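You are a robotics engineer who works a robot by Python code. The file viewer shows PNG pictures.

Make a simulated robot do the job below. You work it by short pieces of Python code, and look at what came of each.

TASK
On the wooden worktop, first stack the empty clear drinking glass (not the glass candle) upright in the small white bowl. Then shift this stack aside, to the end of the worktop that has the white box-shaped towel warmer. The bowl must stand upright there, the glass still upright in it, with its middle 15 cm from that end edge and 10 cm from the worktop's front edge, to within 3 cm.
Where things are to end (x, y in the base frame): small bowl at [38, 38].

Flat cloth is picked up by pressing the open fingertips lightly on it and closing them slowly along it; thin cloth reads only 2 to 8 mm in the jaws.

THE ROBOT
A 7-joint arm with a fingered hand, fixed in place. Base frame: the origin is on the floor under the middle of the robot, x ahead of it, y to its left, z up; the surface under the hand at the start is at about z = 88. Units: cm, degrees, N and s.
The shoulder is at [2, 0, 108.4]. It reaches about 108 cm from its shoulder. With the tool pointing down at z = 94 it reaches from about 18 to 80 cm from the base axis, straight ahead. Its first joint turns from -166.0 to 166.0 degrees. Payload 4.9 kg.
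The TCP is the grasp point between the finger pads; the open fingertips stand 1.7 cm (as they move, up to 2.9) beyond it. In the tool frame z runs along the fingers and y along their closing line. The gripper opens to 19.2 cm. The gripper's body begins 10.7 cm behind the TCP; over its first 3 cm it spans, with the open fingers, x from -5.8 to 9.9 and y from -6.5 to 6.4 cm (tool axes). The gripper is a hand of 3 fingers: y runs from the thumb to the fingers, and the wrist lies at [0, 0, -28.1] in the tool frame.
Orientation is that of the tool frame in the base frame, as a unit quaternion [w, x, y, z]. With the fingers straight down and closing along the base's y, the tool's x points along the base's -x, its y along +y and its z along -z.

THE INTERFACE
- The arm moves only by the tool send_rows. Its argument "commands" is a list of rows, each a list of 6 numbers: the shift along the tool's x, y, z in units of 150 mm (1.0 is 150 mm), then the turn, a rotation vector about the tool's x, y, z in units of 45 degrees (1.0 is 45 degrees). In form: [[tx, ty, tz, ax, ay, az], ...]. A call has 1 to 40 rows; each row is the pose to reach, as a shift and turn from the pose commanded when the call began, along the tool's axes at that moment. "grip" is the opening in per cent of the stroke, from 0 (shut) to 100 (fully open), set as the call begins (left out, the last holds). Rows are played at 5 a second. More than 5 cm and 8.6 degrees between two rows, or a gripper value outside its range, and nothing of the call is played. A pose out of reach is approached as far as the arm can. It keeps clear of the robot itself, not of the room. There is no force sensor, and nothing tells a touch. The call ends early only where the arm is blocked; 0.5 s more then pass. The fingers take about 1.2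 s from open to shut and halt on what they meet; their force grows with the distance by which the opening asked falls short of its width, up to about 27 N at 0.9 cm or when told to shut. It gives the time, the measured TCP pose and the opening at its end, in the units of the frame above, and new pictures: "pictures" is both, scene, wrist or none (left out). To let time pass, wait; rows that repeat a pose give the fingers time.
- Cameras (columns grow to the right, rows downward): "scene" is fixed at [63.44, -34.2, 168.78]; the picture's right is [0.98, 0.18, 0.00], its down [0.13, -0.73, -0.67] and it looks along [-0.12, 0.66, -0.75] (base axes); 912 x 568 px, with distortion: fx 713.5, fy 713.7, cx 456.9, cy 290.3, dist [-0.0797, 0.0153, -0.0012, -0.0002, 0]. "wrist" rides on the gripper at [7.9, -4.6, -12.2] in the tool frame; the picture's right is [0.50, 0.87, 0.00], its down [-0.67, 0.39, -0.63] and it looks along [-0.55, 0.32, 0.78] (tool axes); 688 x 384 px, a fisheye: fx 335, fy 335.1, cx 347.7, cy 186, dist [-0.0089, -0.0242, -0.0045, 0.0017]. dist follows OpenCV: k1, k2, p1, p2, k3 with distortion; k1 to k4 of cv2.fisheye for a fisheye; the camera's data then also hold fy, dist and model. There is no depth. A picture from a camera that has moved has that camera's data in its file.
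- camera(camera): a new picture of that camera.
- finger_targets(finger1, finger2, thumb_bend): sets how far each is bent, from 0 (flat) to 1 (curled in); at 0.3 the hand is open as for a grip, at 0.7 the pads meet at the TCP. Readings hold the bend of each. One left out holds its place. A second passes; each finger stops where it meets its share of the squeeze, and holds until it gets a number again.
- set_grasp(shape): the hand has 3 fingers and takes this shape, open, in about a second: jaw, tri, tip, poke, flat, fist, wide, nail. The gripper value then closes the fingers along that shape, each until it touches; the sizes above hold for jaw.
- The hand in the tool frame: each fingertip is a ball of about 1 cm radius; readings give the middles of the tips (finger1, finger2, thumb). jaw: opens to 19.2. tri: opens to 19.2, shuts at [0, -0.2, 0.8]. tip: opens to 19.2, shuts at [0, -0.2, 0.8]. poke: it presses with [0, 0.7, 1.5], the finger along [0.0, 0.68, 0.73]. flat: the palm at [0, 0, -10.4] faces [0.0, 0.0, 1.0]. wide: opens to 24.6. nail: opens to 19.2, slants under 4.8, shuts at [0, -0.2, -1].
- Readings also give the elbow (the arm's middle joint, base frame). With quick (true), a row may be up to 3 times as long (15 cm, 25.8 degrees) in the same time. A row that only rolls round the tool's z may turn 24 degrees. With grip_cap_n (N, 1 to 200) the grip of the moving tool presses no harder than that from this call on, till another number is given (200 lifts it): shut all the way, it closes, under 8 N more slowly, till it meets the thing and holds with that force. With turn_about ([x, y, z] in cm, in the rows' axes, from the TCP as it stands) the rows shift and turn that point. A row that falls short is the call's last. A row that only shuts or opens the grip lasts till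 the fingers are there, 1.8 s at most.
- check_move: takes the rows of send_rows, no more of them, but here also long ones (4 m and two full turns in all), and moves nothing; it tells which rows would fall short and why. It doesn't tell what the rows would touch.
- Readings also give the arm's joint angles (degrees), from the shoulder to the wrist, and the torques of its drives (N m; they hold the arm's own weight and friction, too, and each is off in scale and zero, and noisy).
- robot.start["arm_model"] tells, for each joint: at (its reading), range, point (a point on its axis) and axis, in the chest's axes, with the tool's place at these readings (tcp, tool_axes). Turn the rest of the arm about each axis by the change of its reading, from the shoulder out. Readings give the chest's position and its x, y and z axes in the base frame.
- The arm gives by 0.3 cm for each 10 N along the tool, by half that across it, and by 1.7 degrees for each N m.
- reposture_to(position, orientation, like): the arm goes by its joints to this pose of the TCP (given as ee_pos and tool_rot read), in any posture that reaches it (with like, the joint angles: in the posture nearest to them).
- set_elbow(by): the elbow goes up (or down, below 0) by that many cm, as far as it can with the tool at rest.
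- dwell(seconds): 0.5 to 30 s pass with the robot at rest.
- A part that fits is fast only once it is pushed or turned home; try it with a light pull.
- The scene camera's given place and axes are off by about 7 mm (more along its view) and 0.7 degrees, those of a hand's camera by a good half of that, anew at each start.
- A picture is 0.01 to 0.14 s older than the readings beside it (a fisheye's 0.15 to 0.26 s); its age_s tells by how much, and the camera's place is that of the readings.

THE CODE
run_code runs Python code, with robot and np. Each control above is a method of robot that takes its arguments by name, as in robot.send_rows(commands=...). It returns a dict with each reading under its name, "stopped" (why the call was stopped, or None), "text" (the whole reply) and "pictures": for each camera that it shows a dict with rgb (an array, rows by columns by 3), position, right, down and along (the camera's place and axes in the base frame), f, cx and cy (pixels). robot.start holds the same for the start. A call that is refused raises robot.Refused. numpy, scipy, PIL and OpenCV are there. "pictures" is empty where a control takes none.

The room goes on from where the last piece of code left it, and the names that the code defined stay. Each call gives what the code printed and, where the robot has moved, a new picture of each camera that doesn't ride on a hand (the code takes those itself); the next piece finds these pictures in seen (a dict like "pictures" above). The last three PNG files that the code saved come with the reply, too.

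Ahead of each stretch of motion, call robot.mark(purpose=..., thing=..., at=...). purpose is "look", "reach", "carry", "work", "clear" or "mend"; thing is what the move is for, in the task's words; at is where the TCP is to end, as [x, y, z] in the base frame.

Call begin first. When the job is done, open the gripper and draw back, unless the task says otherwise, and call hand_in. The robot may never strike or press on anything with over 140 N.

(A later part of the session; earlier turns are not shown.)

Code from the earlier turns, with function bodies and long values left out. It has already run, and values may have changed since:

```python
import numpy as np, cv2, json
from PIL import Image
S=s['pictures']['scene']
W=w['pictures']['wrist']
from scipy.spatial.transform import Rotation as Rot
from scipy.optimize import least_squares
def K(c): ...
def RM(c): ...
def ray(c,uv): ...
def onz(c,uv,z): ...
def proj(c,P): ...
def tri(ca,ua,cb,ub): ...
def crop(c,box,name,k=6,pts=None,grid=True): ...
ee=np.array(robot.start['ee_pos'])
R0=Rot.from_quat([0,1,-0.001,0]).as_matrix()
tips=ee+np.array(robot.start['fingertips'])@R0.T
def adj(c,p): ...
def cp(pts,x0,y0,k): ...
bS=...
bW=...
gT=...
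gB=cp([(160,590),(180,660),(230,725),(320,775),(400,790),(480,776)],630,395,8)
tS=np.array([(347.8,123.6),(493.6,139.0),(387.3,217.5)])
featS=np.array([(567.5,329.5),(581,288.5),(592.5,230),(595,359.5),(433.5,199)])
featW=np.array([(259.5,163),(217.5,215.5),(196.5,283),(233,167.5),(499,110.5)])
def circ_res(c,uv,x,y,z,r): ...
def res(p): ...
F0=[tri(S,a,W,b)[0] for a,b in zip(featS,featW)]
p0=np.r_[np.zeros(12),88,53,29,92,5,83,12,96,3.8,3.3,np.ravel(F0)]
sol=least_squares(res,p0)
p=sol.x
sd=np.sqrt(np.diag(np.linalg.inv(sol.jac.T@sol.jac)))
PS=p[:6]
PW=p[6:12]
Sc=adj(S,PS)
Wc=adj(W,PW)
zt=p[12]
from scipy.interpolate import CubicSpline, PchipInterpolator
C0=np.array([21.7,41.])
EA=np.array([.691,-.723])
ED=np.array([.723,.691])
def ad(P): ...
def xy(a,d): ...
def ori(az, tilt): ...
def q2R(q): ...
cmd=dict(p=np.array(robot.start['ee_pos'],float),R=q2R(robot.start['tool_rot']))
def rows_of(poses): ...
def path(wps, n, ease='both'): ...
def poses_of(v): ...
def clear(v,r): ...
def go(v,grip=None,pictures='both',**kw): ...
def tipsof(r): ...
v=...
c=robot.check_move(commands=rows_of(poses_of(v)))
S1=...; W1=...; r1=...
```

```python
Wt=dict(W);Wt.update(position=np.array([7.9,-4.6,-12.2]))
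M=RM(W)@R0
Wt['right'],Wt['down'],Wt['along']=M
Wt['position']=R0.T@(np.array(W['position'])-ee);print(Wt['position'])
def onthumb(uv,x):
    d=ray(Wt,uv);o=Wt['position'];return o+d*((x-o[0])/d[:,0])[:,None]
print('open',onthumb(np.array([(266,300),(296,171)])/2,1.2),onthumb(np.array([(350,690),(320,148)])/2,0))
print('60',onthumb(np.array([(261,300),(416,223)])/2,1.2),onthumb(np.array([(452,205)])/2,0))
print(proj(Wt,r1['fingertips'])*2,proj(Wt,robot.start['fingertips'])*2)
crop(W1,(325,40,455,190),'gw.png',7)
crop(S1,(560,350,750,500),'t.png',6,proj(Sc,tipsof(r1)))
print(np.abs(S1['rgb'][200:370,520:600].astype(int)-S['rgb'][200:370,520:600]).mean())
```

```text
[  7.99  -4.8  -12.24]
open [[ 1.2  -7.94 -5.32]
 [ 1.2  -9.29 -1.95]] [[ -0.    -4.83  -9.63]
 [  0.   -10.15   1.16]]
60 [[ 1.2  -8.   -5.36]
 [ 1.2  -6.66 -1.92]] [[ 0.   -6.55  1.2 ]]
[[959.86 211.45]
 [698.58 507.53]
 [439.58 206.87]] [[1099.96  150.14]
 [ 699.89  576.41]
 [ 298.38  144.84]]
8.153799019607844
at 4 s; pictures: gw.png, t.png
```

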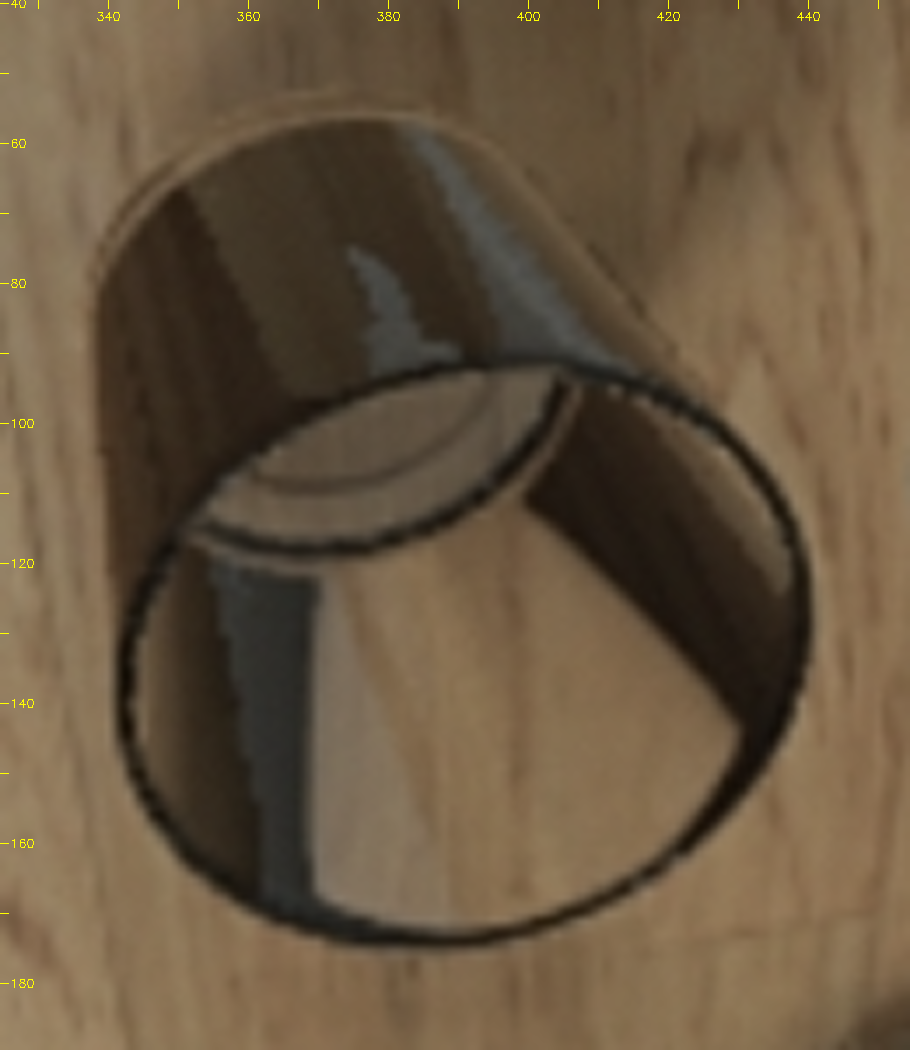

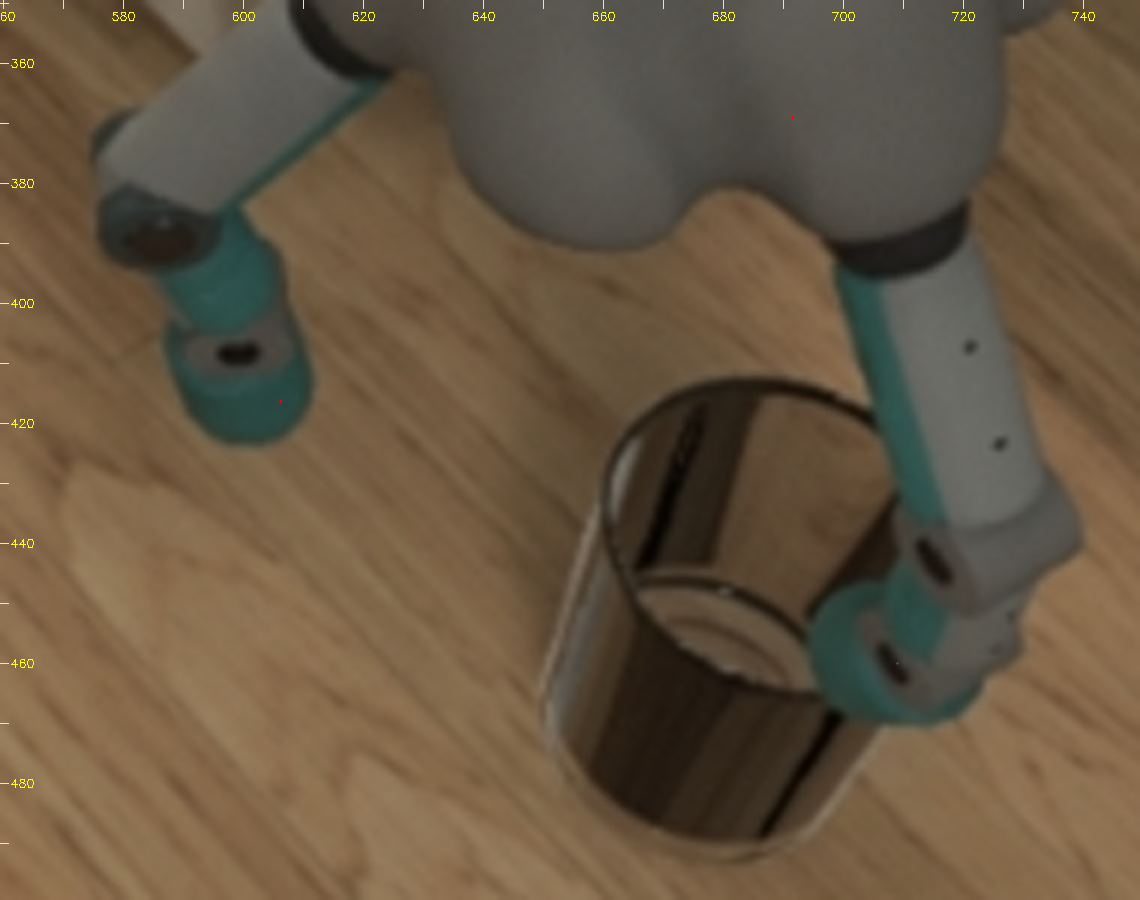

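```python
gTW=cp([(116,690),(135,600),(185,522),(280,432),(400,370),(510,355),(620,372),(720,425),(790,510),(812,610),(795,710),(730,810),(640,890),(530,938),(420,950),(300,930),(200,870),(135,780)],325,40,7)
gBW=cp([(97,260),(130,195),(180,148),(260,105),(340,91),(420,101)],325,40,7)
tW1=np.array([(963,214),(706,508),(450,211)])/2-.25
tS1=np.array([(705,458),(601.5,413.5)])
T1=tipsof(r1)
def res2(p):
    base=res(p[:37]);cs=adj(S,p[:6]);cw=adj(W1,p[6:12]);zt=p[12];g=p[17:22]
    off=p[37:40]  # arm error at this pose
    cw['position']=cw['position']+off
    r=[base,off/.25,circ_res(cw,gTW,*g[:4])/.8,circ_res(cw,gBW,g[0],g[1],zt,g[4])/1.5,(proj(cw,T1+off)-tW1).ravel()/2.5,(proj(cs,T1[1:]+off)-tS1).ravel()/1.5]
    return np.concatenate(r)
sol2=least_squares(res2,np.r_[p,0,0,0]);p2=sol2.x
sd=np.sqrt(np.diag(np.linalg.inv(sol2.jac.T@sol2.jac)))
print(p2[:12],'\n',p2[12:22],'\n',sd[12:22],'\n',p2[37:],sol2.cost);print(sol2.fun)
print('glass in arm coordinates',p2[17:20]-p2[37:40])
```

```text
[-0.24 -0.21  0.03  0.55  0.44 -0.1  -0.36 -0.12 -0.6   0.   -0.15  0.12] 
 [88.72 52.96 28.19 92.48  5.46 81.86 10.8  96.28  3.51  3.21] 
 [0.29 0.09 0.12 0.19 0.03 0.18 0.18 0.23 0.02 0.11] 
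 [-0.5  -0.02  0.24] 23.780916794065593
[-0.6  -0.52  0.04  1.21  0.97 -0.21 -1.43 -0.46 -2.4   0.01 -0.51  0.4   1.44  0.18 -0.67 -1.26 -0.88  0.03 -0.32 -0.31  0.77 -0.05  0.61 -0.13
 -0.38  0.27  0.28  0.22  0.17  0.06 -0.14 -0.14  0.52 -0.8  -0.32  0.28 -0.01  0.07 -0.21 -0.44 -0.28  0.28 -0.15  0.51  0.53  0.48  0.82  0.61
  1.2   0.97  0.1   0.12  0.37  1.07  1.24 -0.03  0.38  0.51 -0.27 -0.29 -0.17 -0.12  0.12 -0.1   0.13 -0.3   0.53  0.09  0.83  0.38  0.23  0.04
  0.17  0.04  0.15  0.16  0.51  0.83  0.01  0.28 -0.23  0.95  0.22 -2.   -0.07  0.95  0.15  0.13 -0.86 -0.64  0.6   0.24 -0.33 -0.76 -0.64 -0.83
 -0.37 -0.71  0.57  0.82 -0.12 -0.59 -1.11 -0.64 -0.63 -0.06 -0.02  0.22  0.21  0.09 -1.04  0.55 -0.75 -0.68  0.61 -0.21 -0.76 -1.01  0.1  -0.28]
glass in arm coordinates [82.36 10.82 96.05]
at 4 s; pictures: none, as the robot has not moved
```

```python
v=path([cmd['v'],[81.0,10.7,99.8,7.8,7.6],[82.0,10.8,97.3,7.8,7.1],[82.2,10.8,94.9,7.8,6.5]],8)
c=robot.check_move(commands=rows_of(poses_of(v)));print(c['text'])
print(robot.check_move(commands=rows_of([((82.2,10.8,96),ori(7.8,6.5)),((82,10.8,97),ori(7.8,6.5)),((81,10.4,99),ori(7.8,6.5)),((79,9.4,101),ori(7.8,6.5))]))['text'])
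if 'every row is in reach' in c['text']:
    robot.mark(purpose='reach',thing='empty clear drinking glass',at=[82.2,10.8,94.9])
    r2=go(v)
    W2=robot.camera(camera='wrist')['pictures']['wrist'];S2=robot.camera(camera='scene')['pictures']['scene']
    Image.fromarray(W2['rgb']).resize((1376,768),Image.LANCZOS).save('w.png')
    crop(S2,(580,360,780,520),'t.png',5)
```

```text
every row is in reach
fingertips at the last pose, as now bent (base frame): [[84.8, 17.0, 94.4], [86.4, 5.5, 94.4], [75.6, 9.9, 93.2]]
every row is in reach
fingertips at the last pose, as now bent (base frame): [[81.6, 15.6, 100.5], [83.2, 4.1, 100.5], [72.4, 8.5, 99.3]]
time_s: 6.2
ee_pos: [82.24, 10.92, 94.67]
tool_rot: [0.038, 0.656, 0.753, 0.042]
finger_gap: 11.48
shape: jaw
bend: [0.46, 0.46, 0.46]
fingertips: [[5.77, 3.4, 0.84], [-5.81, 3.32, 0.81], [0.03, -6.76, 0.85]]
joint angles: [-12.7, 72.1, -5.1, 21.4, -0.6, 85.1, 4.9]
joint torques: [0.52, -36.62, -23.6, -14.04, -1.12, -0.27, -0.14]
elbow: [36.9, 7.77, 117.37]
joints allow a turn about the tool's z of: [160.0, -170.0]
chest position: [0.02, -0.1, 108.38]
chest axes: [[1.0, 0.0, -0.0001], [0.0, 1.0, -0.0001], [0.0001, 0.0001, 1.0]]
stopped None err [ 0.04  0.12 -0.23] [ 0.01 -0.11 -0.08]
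at 6 s; pictures: scene, w.png, t.png
```

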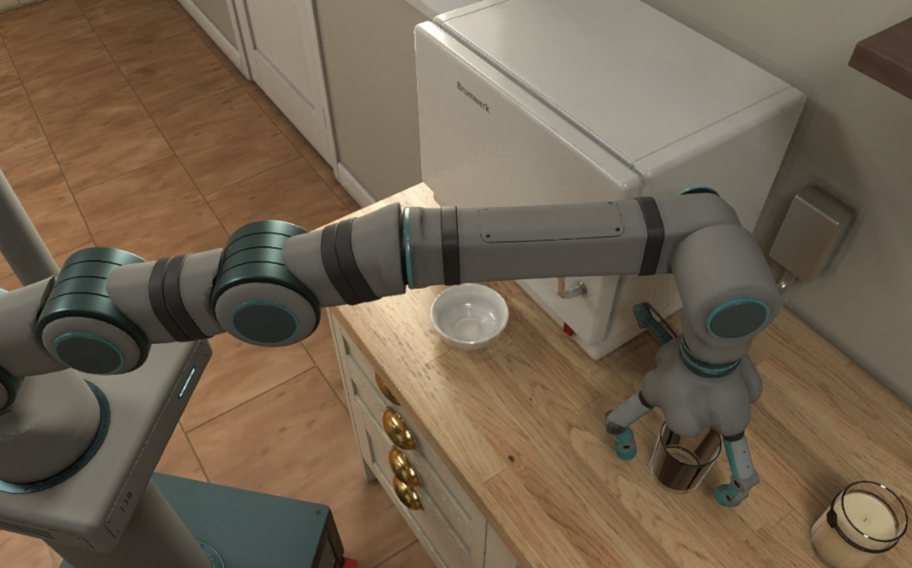

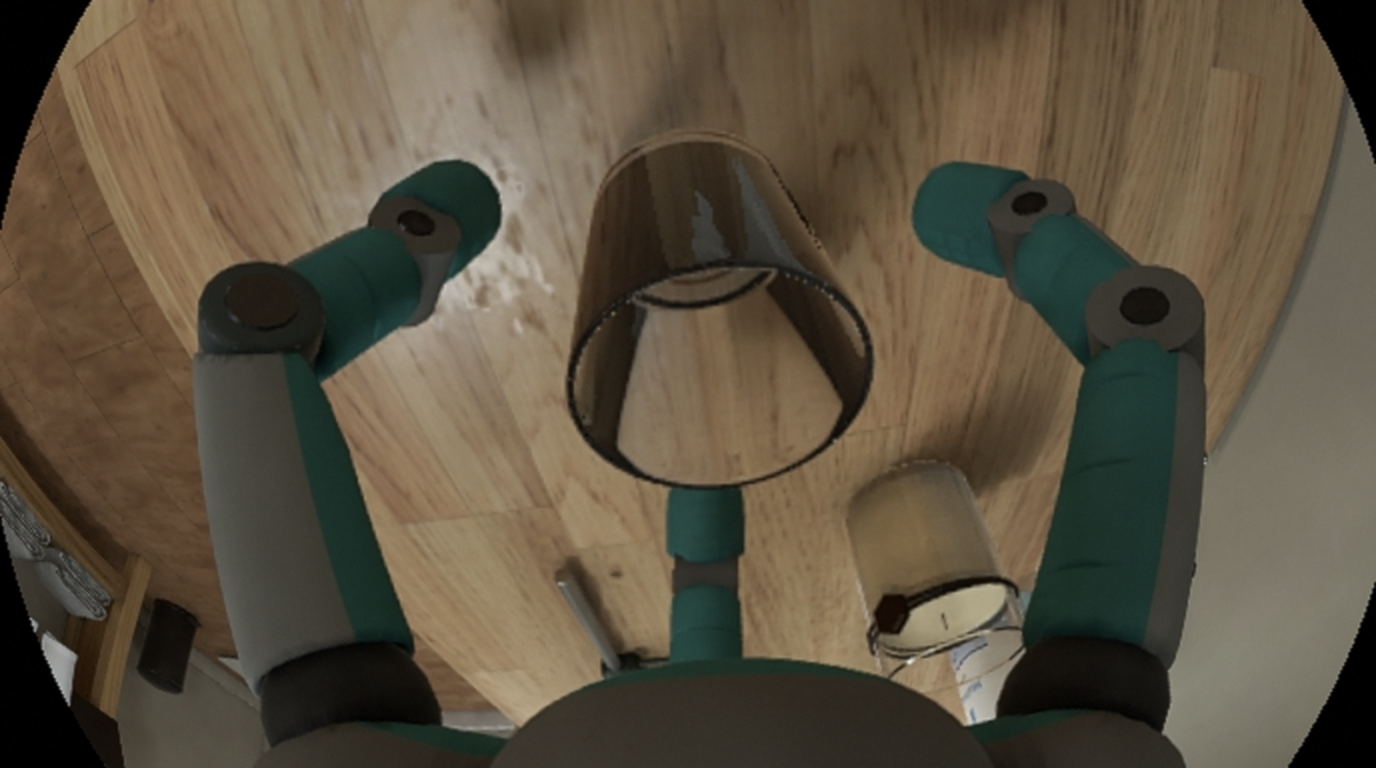

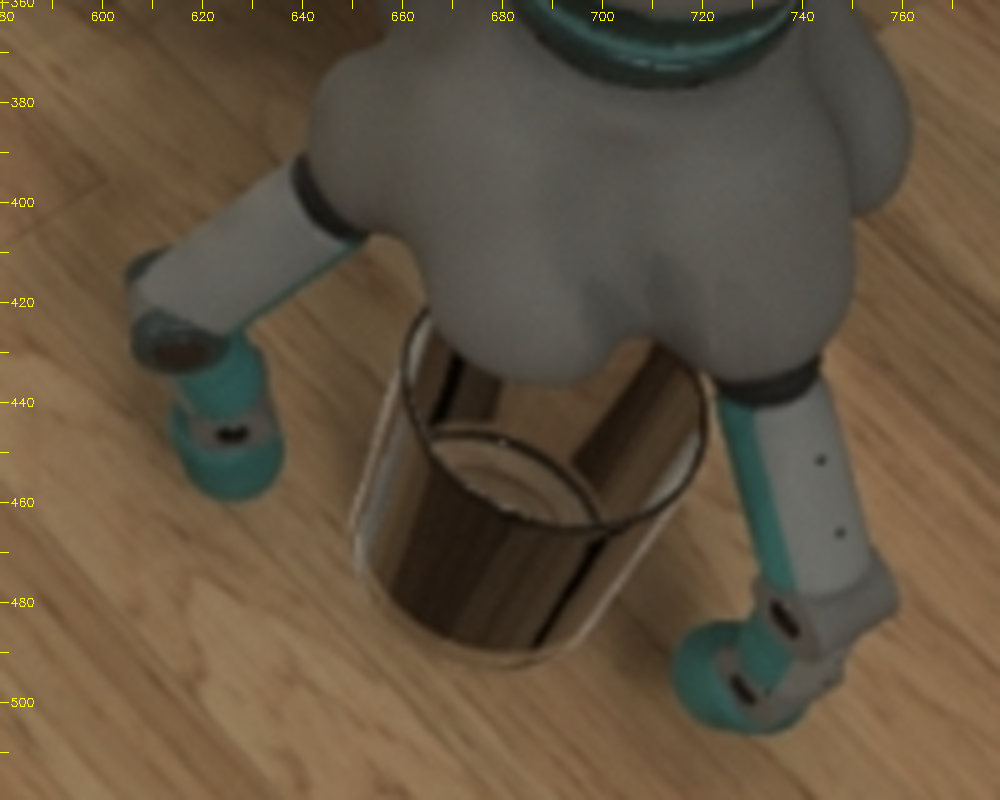

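```python
gTW2=np.array([(567,385),(577,345),(605,312),(650,282),(700,266),(750,260),(800,269),(845,299),(868,335),(873,368),(860,408),(825,448),(775,476),(710,489),(650,481),(600,454),(574,418)])/2-.25
gBW2=np.array([(602,184),(620,157),(655,135),(695,127),(735,135)])/2-.25
PW=p2[6:12]
def fitc(c,uv,r,x0): return least_squares(lambda q:circ_res(c,uv,q[0],q[1],q[2],r),x0).x
for pw in (np.zeros(6),PW):
    a=adj(W1,pw);b=adj(W2,pw)
    s_=least_squares(lambda q:np.r_[circ_res(a,gTW,*q),circ_res(b,gTW2,*q)],[82,11,96,3.5]);print(s_.x,s_.cost)
    print(fitc(a,gTW,3.51,[82,11,96]),fitc(b,gTW2,3.51,[82,11,96]))
    s_=least_squares(lambda q:np.r_[circ_res(a,gBW,*q),circ_res(b,gBW2,*q)],[82,11,88,3.2]);print('foot',s_.x,s_.cost)
def ortho(c,z,x0,x1,y0,y1,k=12):
    X,Y=np.meshgrid(np.arange(x0,x1,1/k),np.arange(y1,y0,-1/k))
    uv=proj(c,np.c_[X.ravel(),Y.ravel(),np.full(X.size,z)]).astype(np.float32).reshape(*X.shape,2)
    return cv2.remap(c['rgb'],uv[...,0],uv[...,1],cv2.INTER_CUBIC)
a=adj(W1,PW);b=adj(W2,PW)
Image.fromarray(np.hstack([ortho(c,88.3,55,100,-20,30,10) for c in (a,b,adj(S,p2[:6]))])).save('o.png')
print(tri(a,(663/2,481/2),b,(616/2,574/2)),tri(a,(490/2,437/2),b,(400/2,525/2)))
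```

```text
[82.97 10.52 95.53  3.5 ] 22.48876367535863
[83.   10.6  95.64] [82.99 10.44 95.44]
foot [82.49 10.94 88.62  2.91] 0.19833563032032364
[82.35 10.73 95.91  3.48] 21.69163104465902
[82.41 10.79 95.96] [82.41 10.62 95.77]
foot [81.91 11.11 88.93  2.91] 0.15170080375625933
(array([92.3 , -8.55, 87.81]), np.float64(0.12633202739256397)) (array([80.36, -9.01, 89.06]), np.float64(0.2885395441705305))
at 6 s; pictures: o.png
```

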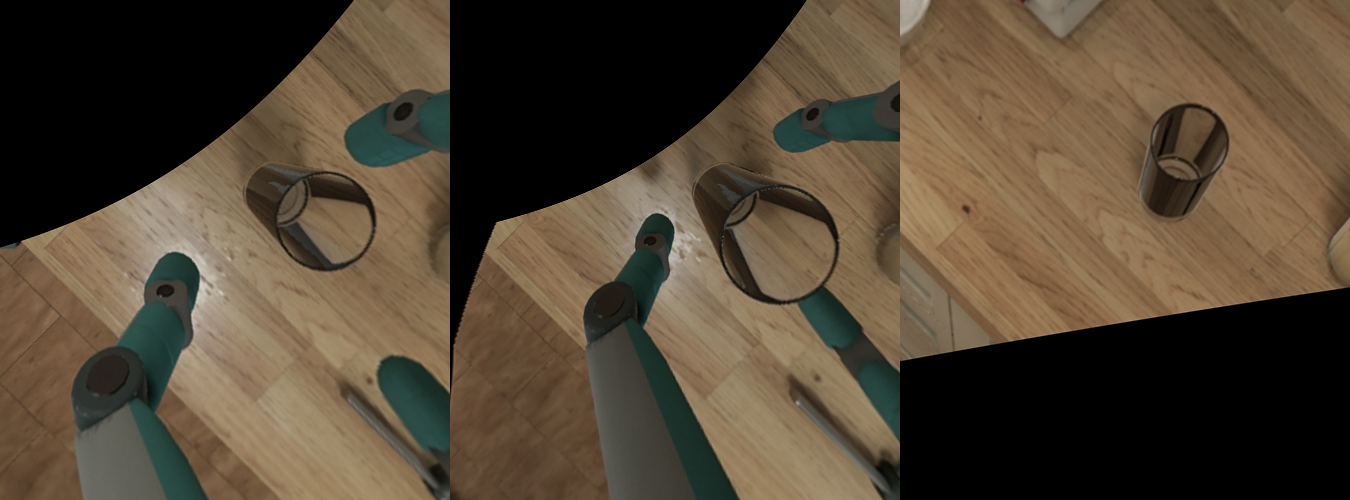

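```python
robot.mark(purpose='reach',thing='empty clear drinking glass',at=[82.2,10.8,94.9])
r3=go(np.array([cmd['v']]),grip=0,grip_cap_n=14)
W3=robot.camera(camera='wrist')['pictures']['wrist'];S3=robot.camera(camera='scene')['pictures']['scene']
Image.fromarray(W3['rgb']).resize((1376,768),Image.LANCZOS).save('w.png')
crop(S3,(580,360,780,520),'t.png',5)
```

```text
time_s: 8.9
ee_pos: [82.24, 10.92, 94.64]
tool_rot: [0.037, 0.656, 0.753, 0.043]
finger_gap: 6.4
shape: jaw
bend: [0.57, 0.57, 0.56]
fingertips: [[3.55, 2.1, 0.78], [-3.66, 2.02, 0.7], [0.02, -4.12, 0.69]]
joint angles: [-12.7, 72.2, -5.1, 21.3, -0.6, 85.1, 4.9]
joint torques: [0.59, -36.8, -24.15, -14.31, -1.33, -0.32, -0.12]
elbow: [36.6, 7.91, 117.45]
joints allow a turn about the tool's z of: [160.0, -170.0]
chest position: [0.02, -0.1, 108.38]
chest axes: [[1.0, 0.0, -0.0001], [0.0, 1.0, -0.0001], [0.0001, 0.0001, 1.0]]
stopped None err [ 0.04  0.12 -0.26] [-0.    0.05 -0.07]
at 9 s; pictures: scene, w.png, t.png
```

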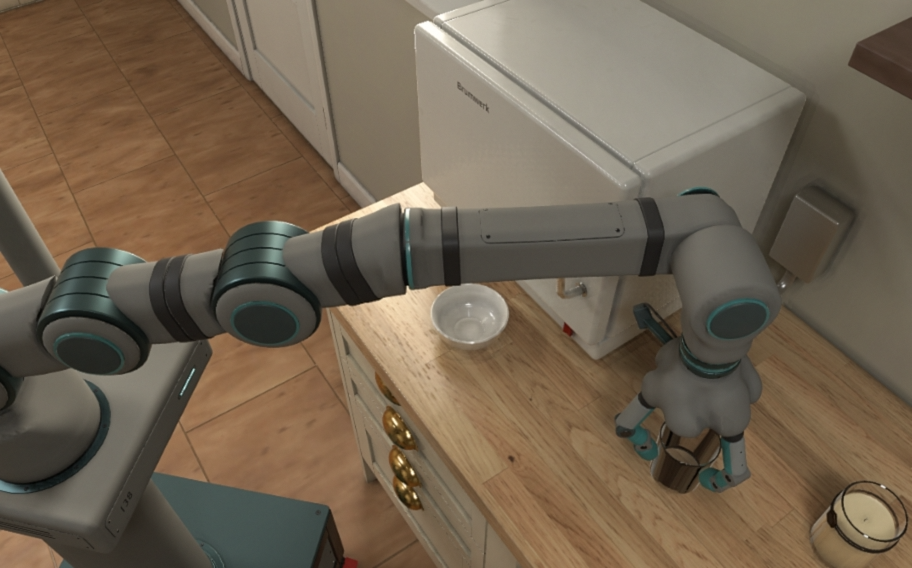

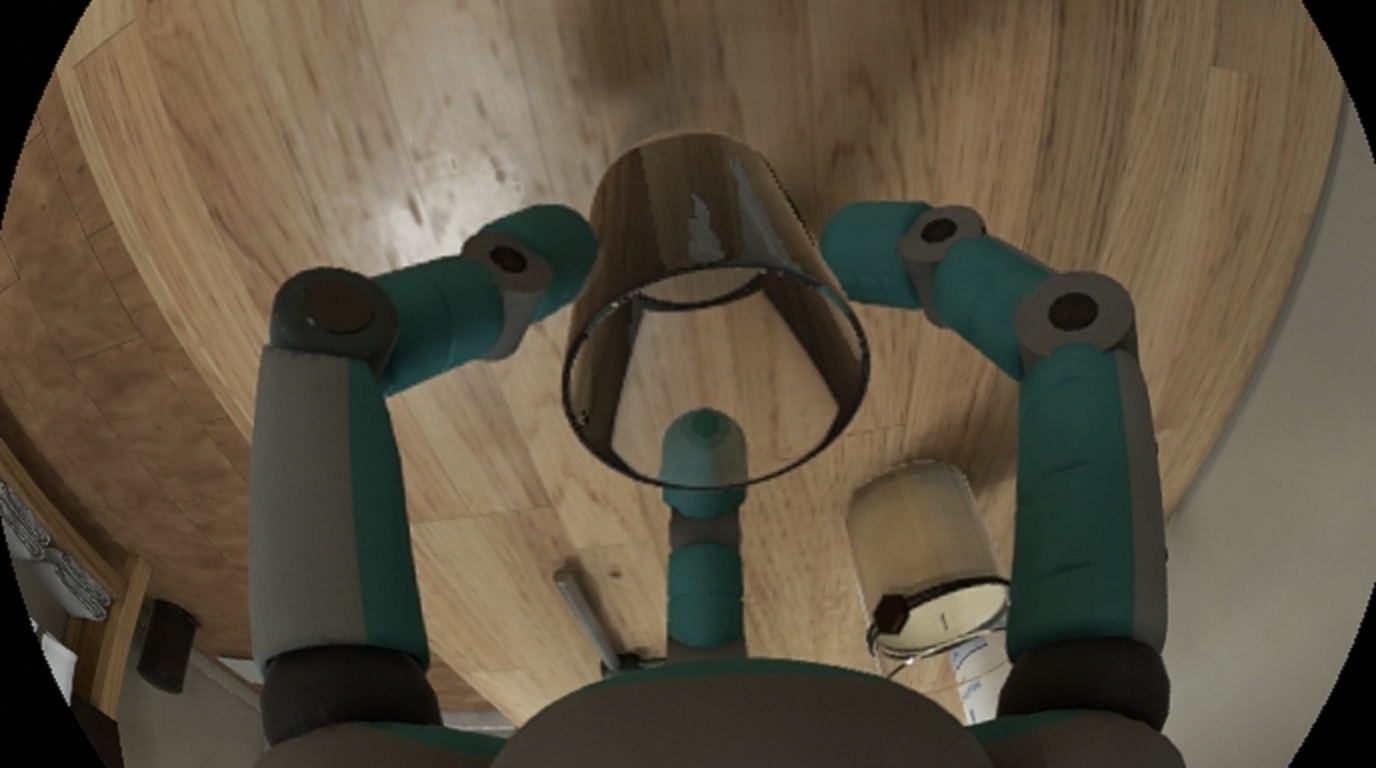

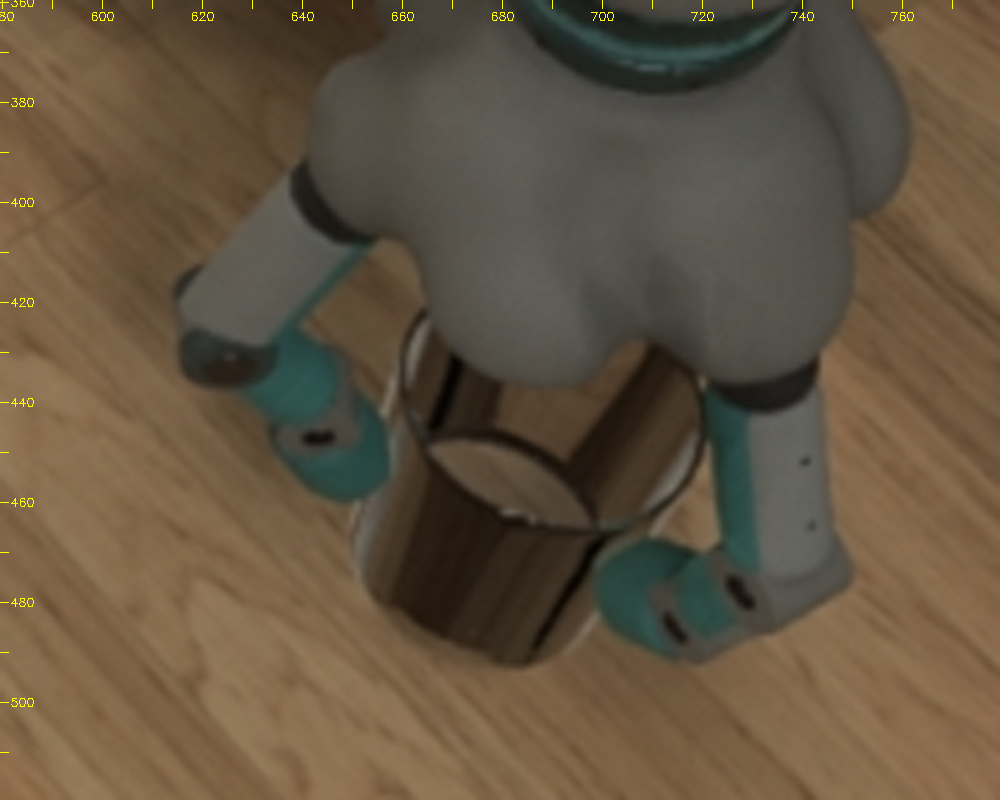

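```python
v=path([cmd['v'],[82.0,10.7,96.6,7.8,6.5],[79.5,9.4,99.8,9,6.5],[*xy(53,10.5),101.5,20,6.5],[*xy(42,7),101.5,34,6.5],[*xy(33.5,9.5),101.3,42,6.5],[52.8,28.3,100.5,43.7,6.5]],22)
print(clear(v,8.0))
print(np.linalg.norm(np.diff(v[:,:3],axis=0),axis=1).max(),np.abs(np.diff(v[:,3])).max())
c=robot.check_move(commands=rows_of(poses_of(v)));print(c['text'])
if 'every row is in reach' in c['text'] and clear(v,8.0).min()>1.5:
    robot.mark(purpose='carry',thing='empty clear drinking glass',at=[52.8,28.3,100.5])
    r4=go(v)
    W4=robot.camera(camera='wrist')['pictures']['wrist'];S4=robot.camera(camera='scene')['pictures']['scene']
    Image.fromarray(W4['rgb']).resize((1376,768),Image.LANCZOS).save('w.png')
    crop(S4,(380,190,580,370),'t.png',5)
```

```text
[6.01 5.99 5.93 5.94 5.86 5.56 5.09 4.78 5.08 4.08 2.87 3.64 5.16 6.24 6.21 5.57 4.3  3.13 2.52 2.26 2.23 2.26]
3.2436671080261243 3.9173537557388336
every row is in reach
fingertips at the last pose, as now bent (base frame): [[51.9, 32.4, 99.9], [56.8, 27.1, 100.0], [49.9, 25.5, 99.3]]
time_s: 14.4
ee_pos: [52.67, 28.26, 100.49]
tool_rot: [0.023, 0.393, 0.918, 0.051]
finger_gap: 6.39
shape: jaw
bend: [0.57, 0.56, 0.57]
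fingertips: [[3.36, 2.13, 0.69], [-3.69, 2.1, 0.82], [0.0, -4.0, 0.67]]
joint angles: [-35.5, 7.8, 18.8, 85.5, 1.0, 61.6, -8.5]
joint torques: [1.16, -22.36, -20.97, -14.57, -1.14, -0.24, -0.14]
elbow: [13.48, 8.42, 140.5]
joints allow a turn about the tool's z of: [180.0, -160.0]
chest position: [0.02, -0.1, 108.38]
chest axes: [[1.0, 0.0, -0.0001], [0.0, 1.0, -0.0001], [0.0001, 0.0001, 1.0]]
stopped None err [-0.13 -0.04 -0.01] [ 0.09 -0.13  0.04]
at 14 s; pictures: scene, w.png, t.png
```

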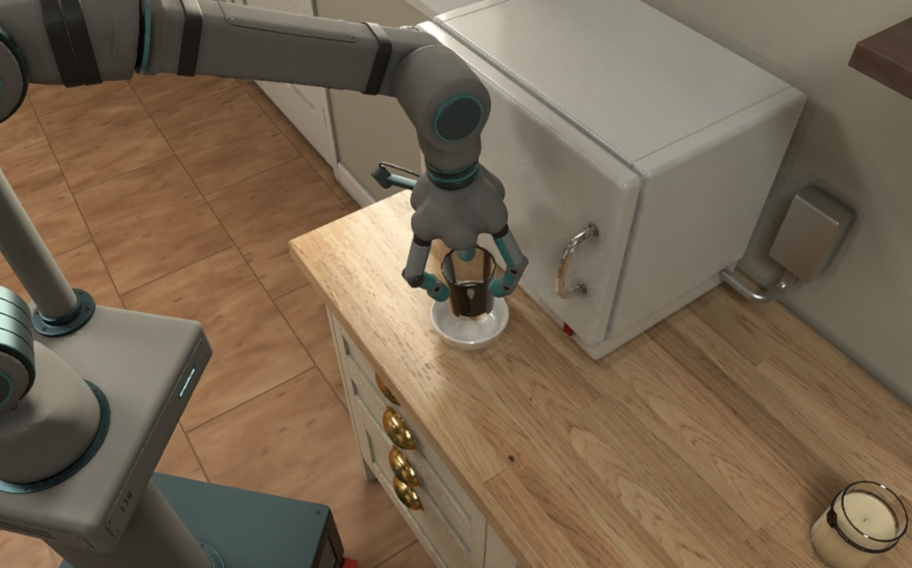

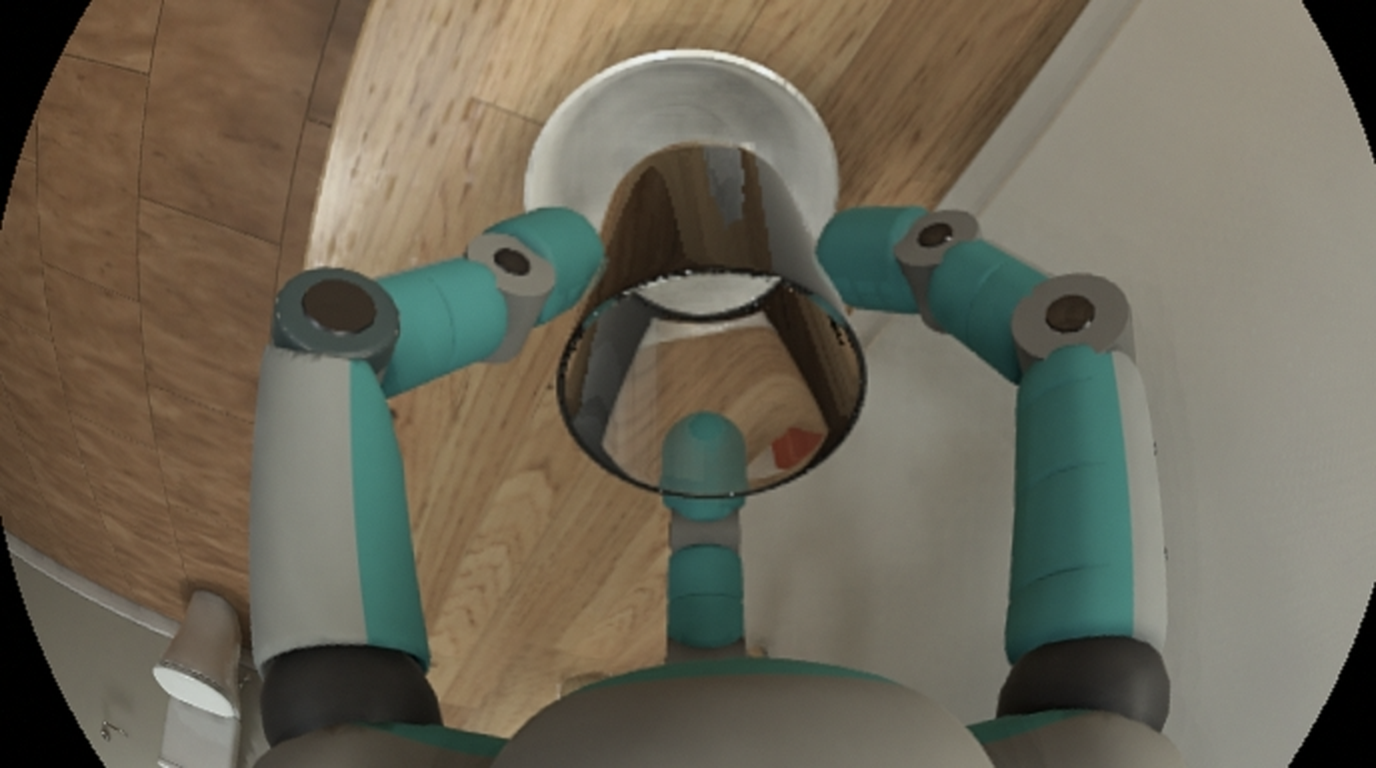

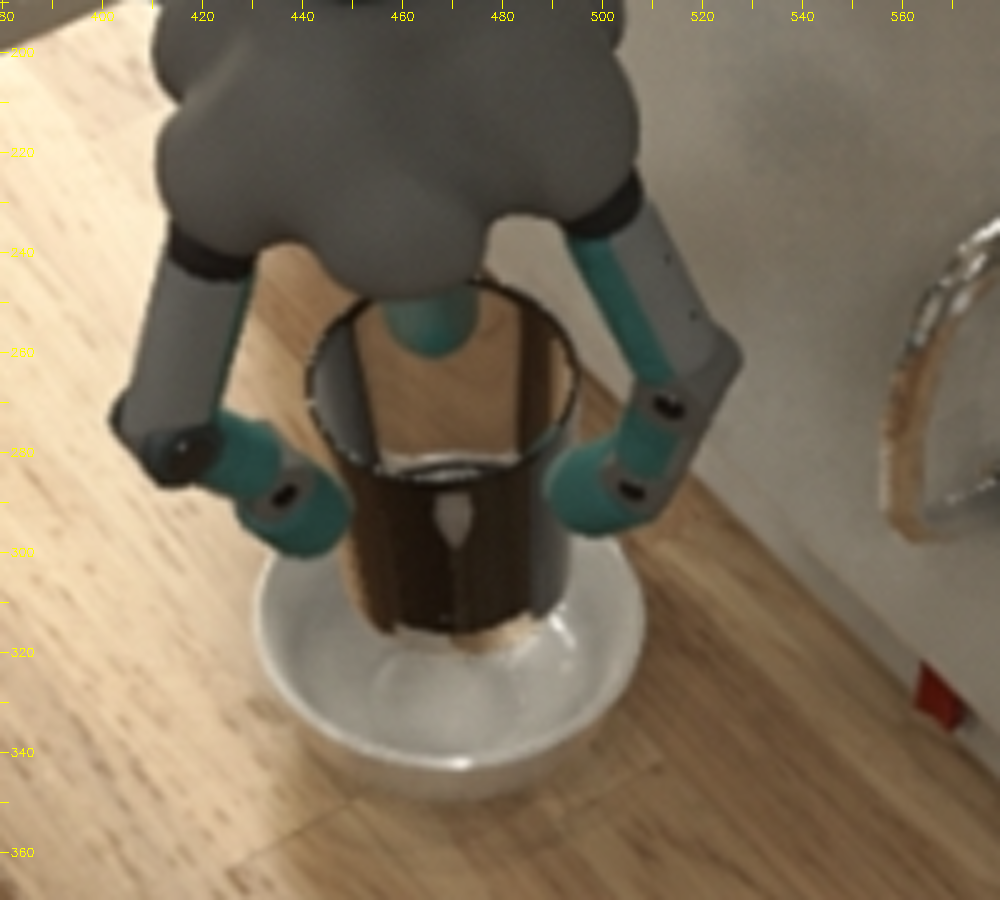

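```python
crop(W4,(250,15,450,140),'a.png',6)
crop(W4,(265,120,450,260),'b.png',6)
crop(S4,(420,230,520,355),'c.png',9)
```

```text
at 14 s; pictures: a.png, b.png, c.png
```

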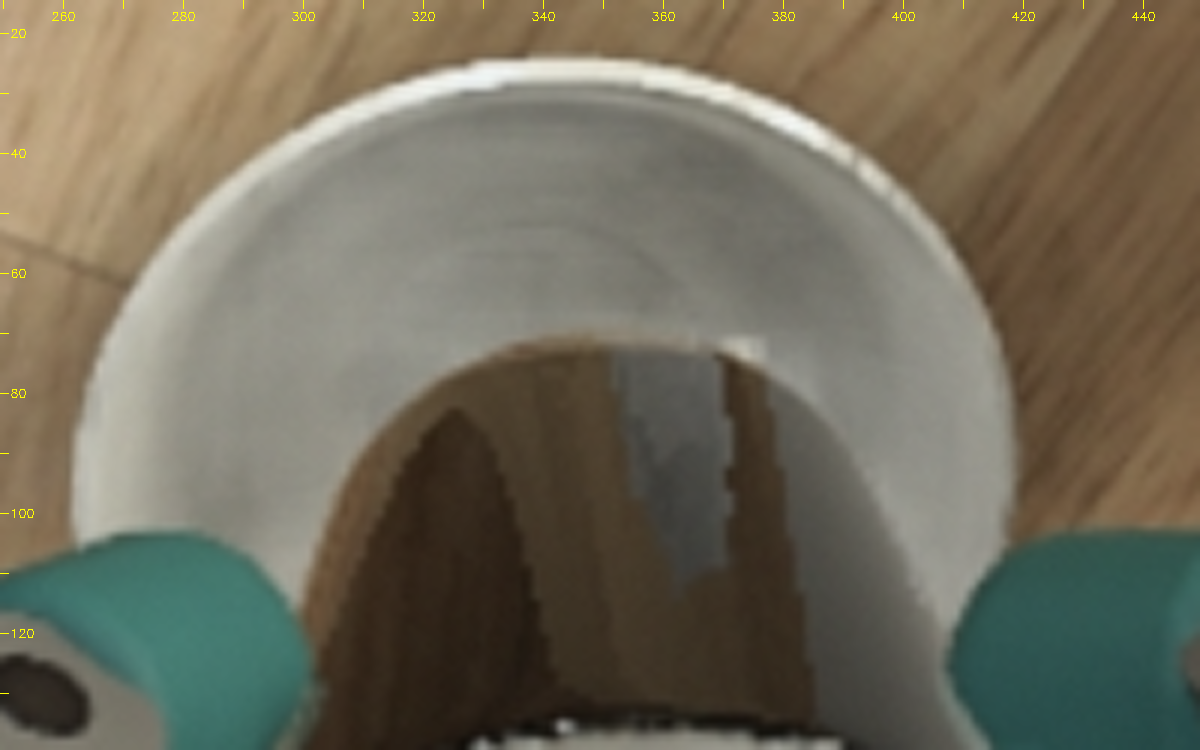

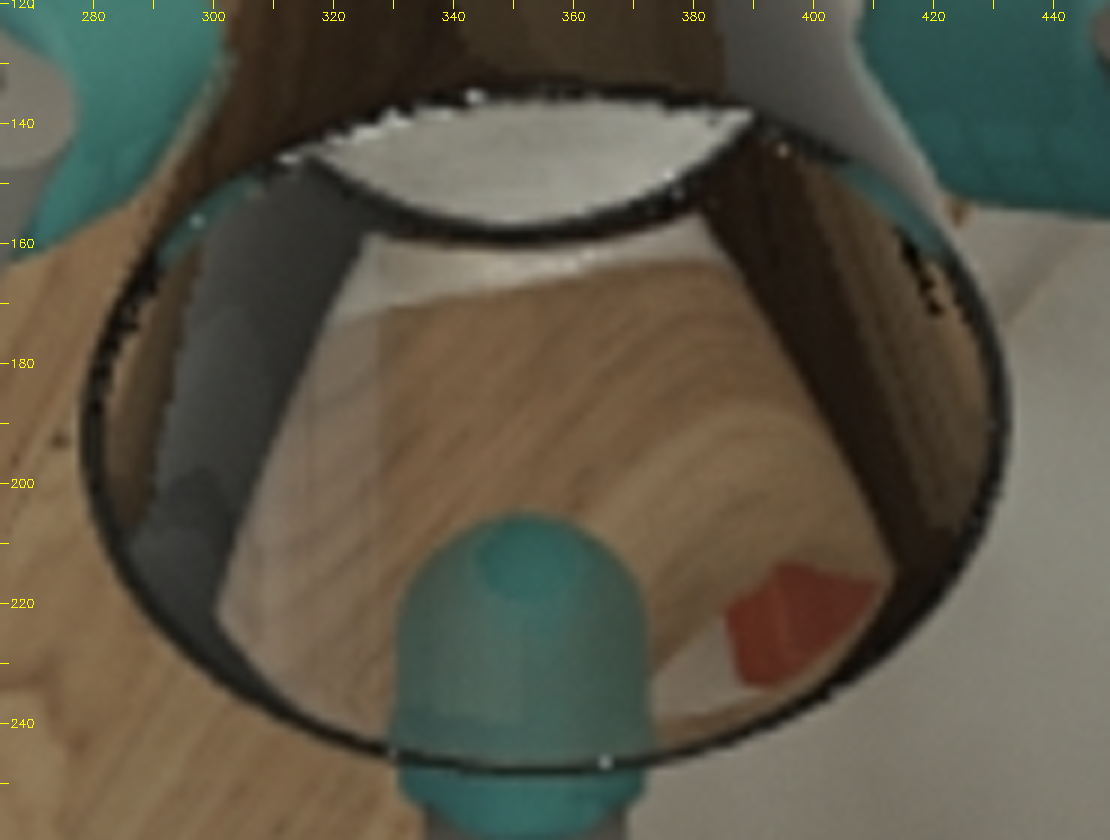

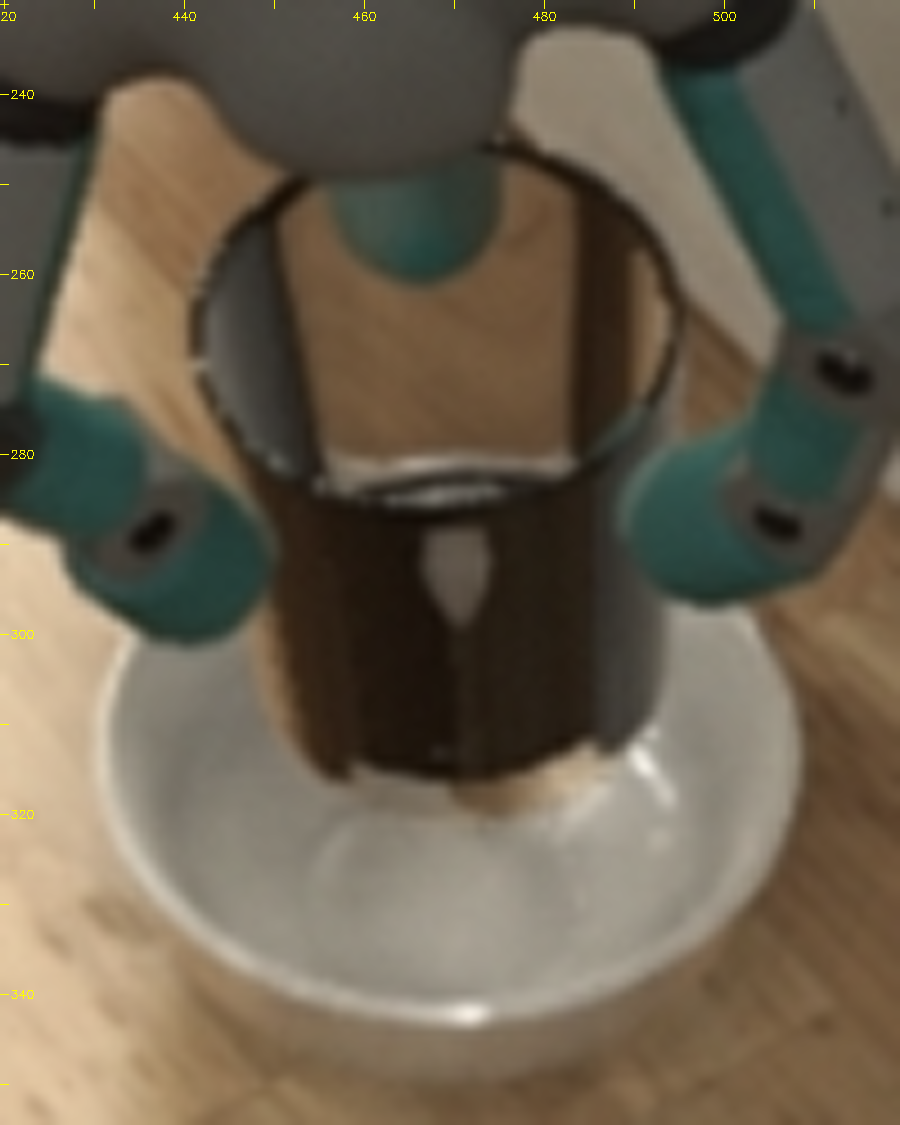

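```python
bW4=cp([(72,480),(88,380),(135,275),(210,190),(320,112),(440,68),(560,57),(680,66),(800,112),(900,188),(970,285),(1010,390),(1016,480)],250,15,6)
gBW4=cp([(350,465),(400,405),(460,362),(530,337),(610,328),(690,335),(760,358),(815,405)],250,15,6)
gTW4=cp([(78,430),(98,340),(150,250),(230,180),(340,120),(450,88),(560,78),(680,88),(790,125),(900,190),(975,280),(1013,410),(990,520),(925,615),(820,705),(690,758),(540,776),(390,760),(260,710),(150,615),(95,520)],265,120,6)
gTS4=cp([(190,330),(210,255),(270,195),(520,146),(600,182),(660,240),(686,320),(660,405),(590,478),(510,513),(430,523),(330,500),(250,455),(205,395)],420,230,9)
gBS4=cp([(280,735),(325,780),(400,812),(480,820),(560,806),(625,762),(655,710)],420,230,9)
def circ3(c,uv,ctr,n,r):
    d=ray(c,uv);o=np.array(c['position']);t=((ctr-o)@n)/(d@n);P=o+d*t[:,None]
    return (np.linalg.norm(P-ctr,axis=1)-r)*c['f']/t
T4=tipsof(r4);tS4=cp([(185,555),(708,520),(415,198)],420,230,9)[[2,1,0]]
def res4(q):
    p=q[:40];base=res2(p);g=p[17:22];H=g[2]-p[12]
    off2=q[40:43];off4=q[43:46];ctr=q[46:49];n=np.r_[q[49:51],1];n=n/np.linalg.norm(n)
    cs=adj(S,p[:6]);c2=adj(W2,p[6:12]);c2['position']=c2['position']+off2;c4=adj(W4,p[6:12]);c4['position']=c4['position']+off4
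    r=[base,(off2-p[37:40])/.15,off4/.25,circ_res(c2,gTW2,*g[:4])/1.2,circ_res(c2,gBW2,g[0],g[1],p[12],g[4])/1.5,
       circ_res(c4,bW4,*p[13:17])/.8,circ3(c4,gTW4,ctr,n,g[3])/1.2,circ3(c4,gBW4,ctr-H*n,n,g[4])/1.5,circ3(cs,gTS4,ctr,n,g[3])/.7,circ3(cs,gBS4,ctr-H*n,n,g[4])/1.,
       (proj(cs,T4+off4)-tS4).ravel()/1.5]
    return np.concatenate(r)
sol4=least_squares(res4,np.r_[p2,p2[37:40],0,0,0,52.8,28.3,101.8,0,0]);q=sol4.x
sd=np.sqrt(np.diag(np.linalg.inv(sol4.jac.T@sol4.jac)))
print('cams',q[:12],'\nzt,bowl,glass',q[12:22],'\n',sd[12:22],'\noffs',q[37:46],'\nrim',q[46:49],'tilt deg',np.degrees(q[49:51]),np.degrees(sd[49:51]),sol4.cost)
n=np.r_[q[49:51],1];n/=np.linalg.norm(n);H=q[19]-q[12]
print('foot',q[46:49]-H*n,'H',H)
print(sol4.fun[-110:])
Sc=adj(S,q[:6]);PW=q[6:12]
print('inner floor',tri(Sc,(468.5,329),adj(W,PW),(300.5,75.5)))
for n_,u in dict(corner=(290,242),front=(500,535),end=(422,181)).items(): print(n_,onz(Sc,u,q[12]).round(1))
```

```text
cams [-0.26 -0.49  0.    0.73  0.44 -0.16 -0.35 -0.09 -0.67 -0.08 -0.18  0.07] 
zt,bowl,glass [88.44 52.92 28.18 92.43  5.45 81.88 10.85 96.2   3.52  3.2 ] 
 [0.24 0.08 0.1  0.16 0.03 0.17 0.17 0.2  0.02 0.07] 
offs [-0.53  0.02  0.22 -0.52  0.2   0.39 -0.07  0.02  0.05] 
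rim [ 52.8   28.06 101.97] tilt deg [-2.81 -3.98] [0.29 0.36] 39.53733160159415
foot [53.18 28.6  94.24] H 7.759737558335132
[ 0.1   0.15  0.15 -1.39  0.63 -0.81 -0.73  0.72 -0.03 -0.92 -1.17  0.04 -0.41  0.07  1.18  1.1  -0.29  0.08  0.18  0.1   0.44 -0.58 -0.77 -0.88
  0.43  0.75 -0.52 -0.74 -0.4  -0.55 -0.34  0.09  0.36 -0.1  -0.37 -0.44 -0.61  0.26  0.54  0.77  0.43 -0.91 -0.47  0.24 -0.05  0.36  0.43 -0.27
  0.62  0.27 -0.35 -1.02 -0.65 -0.76  0.14 -0.05  0.15 -0.24 -0.1   0.07  0.09  0.34 -0.1   0.19  0.02  0.14 -0.12 -0.65  0.53  0.7   0.15  0.22
  0.16 -0.65 -0.41 -0.21  0.    0.28  0.15 -0.01  0.19  0.38 -0.73  0.53  1.1   0.38  0.2  -0.34 -0.21  0.13 -0.01  0.64  0.83  0.71 -0.63 -0.33
 -0.06  0.13  0.02 -0.18  0.06  0.74  0.39 -0.6   0.64  0.4  -0.91 -1.29  1.26 -0.87]
inner floor (array([52.86, 28.26, 88.49]), np.float64(0.00522086823370275))
corner [[21.7 40.7 88.4]]
front [[61.6 -1.1 88.4]]
end [[39.4 59.  88.4]]
at 14 s; pictures: none, as the robot has not moved
```

```python
from scipy.spatial.transform import Slerp
def goP(ps,grip=None,pictures='both',**kw):
    a=dict(commands=rows_of(ps),**kw)
    if pictures: a['pictures']=pictures
    if grip is not None:a['grip']=grip
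    r=robot.send_rows(**a);cmd['p']=np.array(ps[-1][0]);cmd['R']=ps[-1][1]
    print(r['text']);print('stopped',r['stopped'],'err',np.array(r['ee_pos'])-cmd['p'],np.degrees((cmd['R'].inv()*q2R(r['tool_rot'])).as_rotvec()))
    return r
def shots(box=(380,220,580,380)):
    w=robot.camera(camera='wrist')['pictures']['wrist'];s=robot.camera(camera='scene')['pictures']['scene']
    Image.fromarray(w['rgb']).resize((1376,768),Image.LANCZOS).save('w.png');crop(s,box,'t.png',6);return w,s
ax=np.cross(n,[0,0,1]);Rc=Rot.from_rotvec(ax/np.linalg.norm(ax)*np.arcsin(np.linalg.norm(ax)))
offs=Rc.apply(q[46:49]-H*n-q[43:46]-np.array(r4['ee_pos']))
Rn=Rc*cmd['R'];bowl=q[13:15]-q[43:45]
pt=np.r_[bowl,90.0]-offs;print(offs,pt,Rn.apply([0,0,-1]))
sl=Slerp([0,1],Rot.concatenate([cmd['R'],Rn]));ps=[]
for i in range(1,9):
    u=(1-np.cos(np.pi*i/8))/2;u2=min(1,u*1.4)
    ps.append((np.r_[cmd['p'][:2]+(pt[:2]-cmd['p'][:2])*u2,cmd['p'][2]+(pt[2]-cmd['p'][2])*u],sl(u2)))
print(clear(np.array([[*pt,43.7,1.5]]),8))
robot.mark(purpose='carry',thing='empty clear drinking glass',at=list(map(float,pt)))
r5=goP(ps);W5,S5=shots()
```

```text
[ 0.27 -0.12 -6.32] [52.72 28.28 96.32] [-0.03 -0.01  1.  ]
[2.28]
time_s: 16.3
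ee_pos: [52.67, 28.4, 96.26]
tool_rot: [0.013, 0.394, 0.919, 0.011]
finger_gap: 6.44
shape: jaw
bend: [0.57, 0.56, 0.57]
fingertips: [[3.47, 2.04, 0.64], [-3.69, 2.1, 0.82], [0.0, -4.0, 0.67]]
joint angles: [-36.2, 12.6, 19.9, 83.4, -0.7, 62.1, -7.1]
joint torques: [0.46, -24.3, -20.56, -13.84, -1.12, -0.18, -0.11]
elbow: [15.5, 10.1, 139.1]
joints allow a turn about the tool's z of: [180.0, -160.0]
chest position: [0.02, -0.1, 108.38]
chest axes: [[1.0, 0.0, -0.0001], [0.0, 1.0, -0.0001], [0.0001, 0.0001, 1.0]]
stopped None err [-0.05  0.12 -0.06] [-0.01  0.05  0.17]
at 16 s; pictures: scene, w.png, t.png
```

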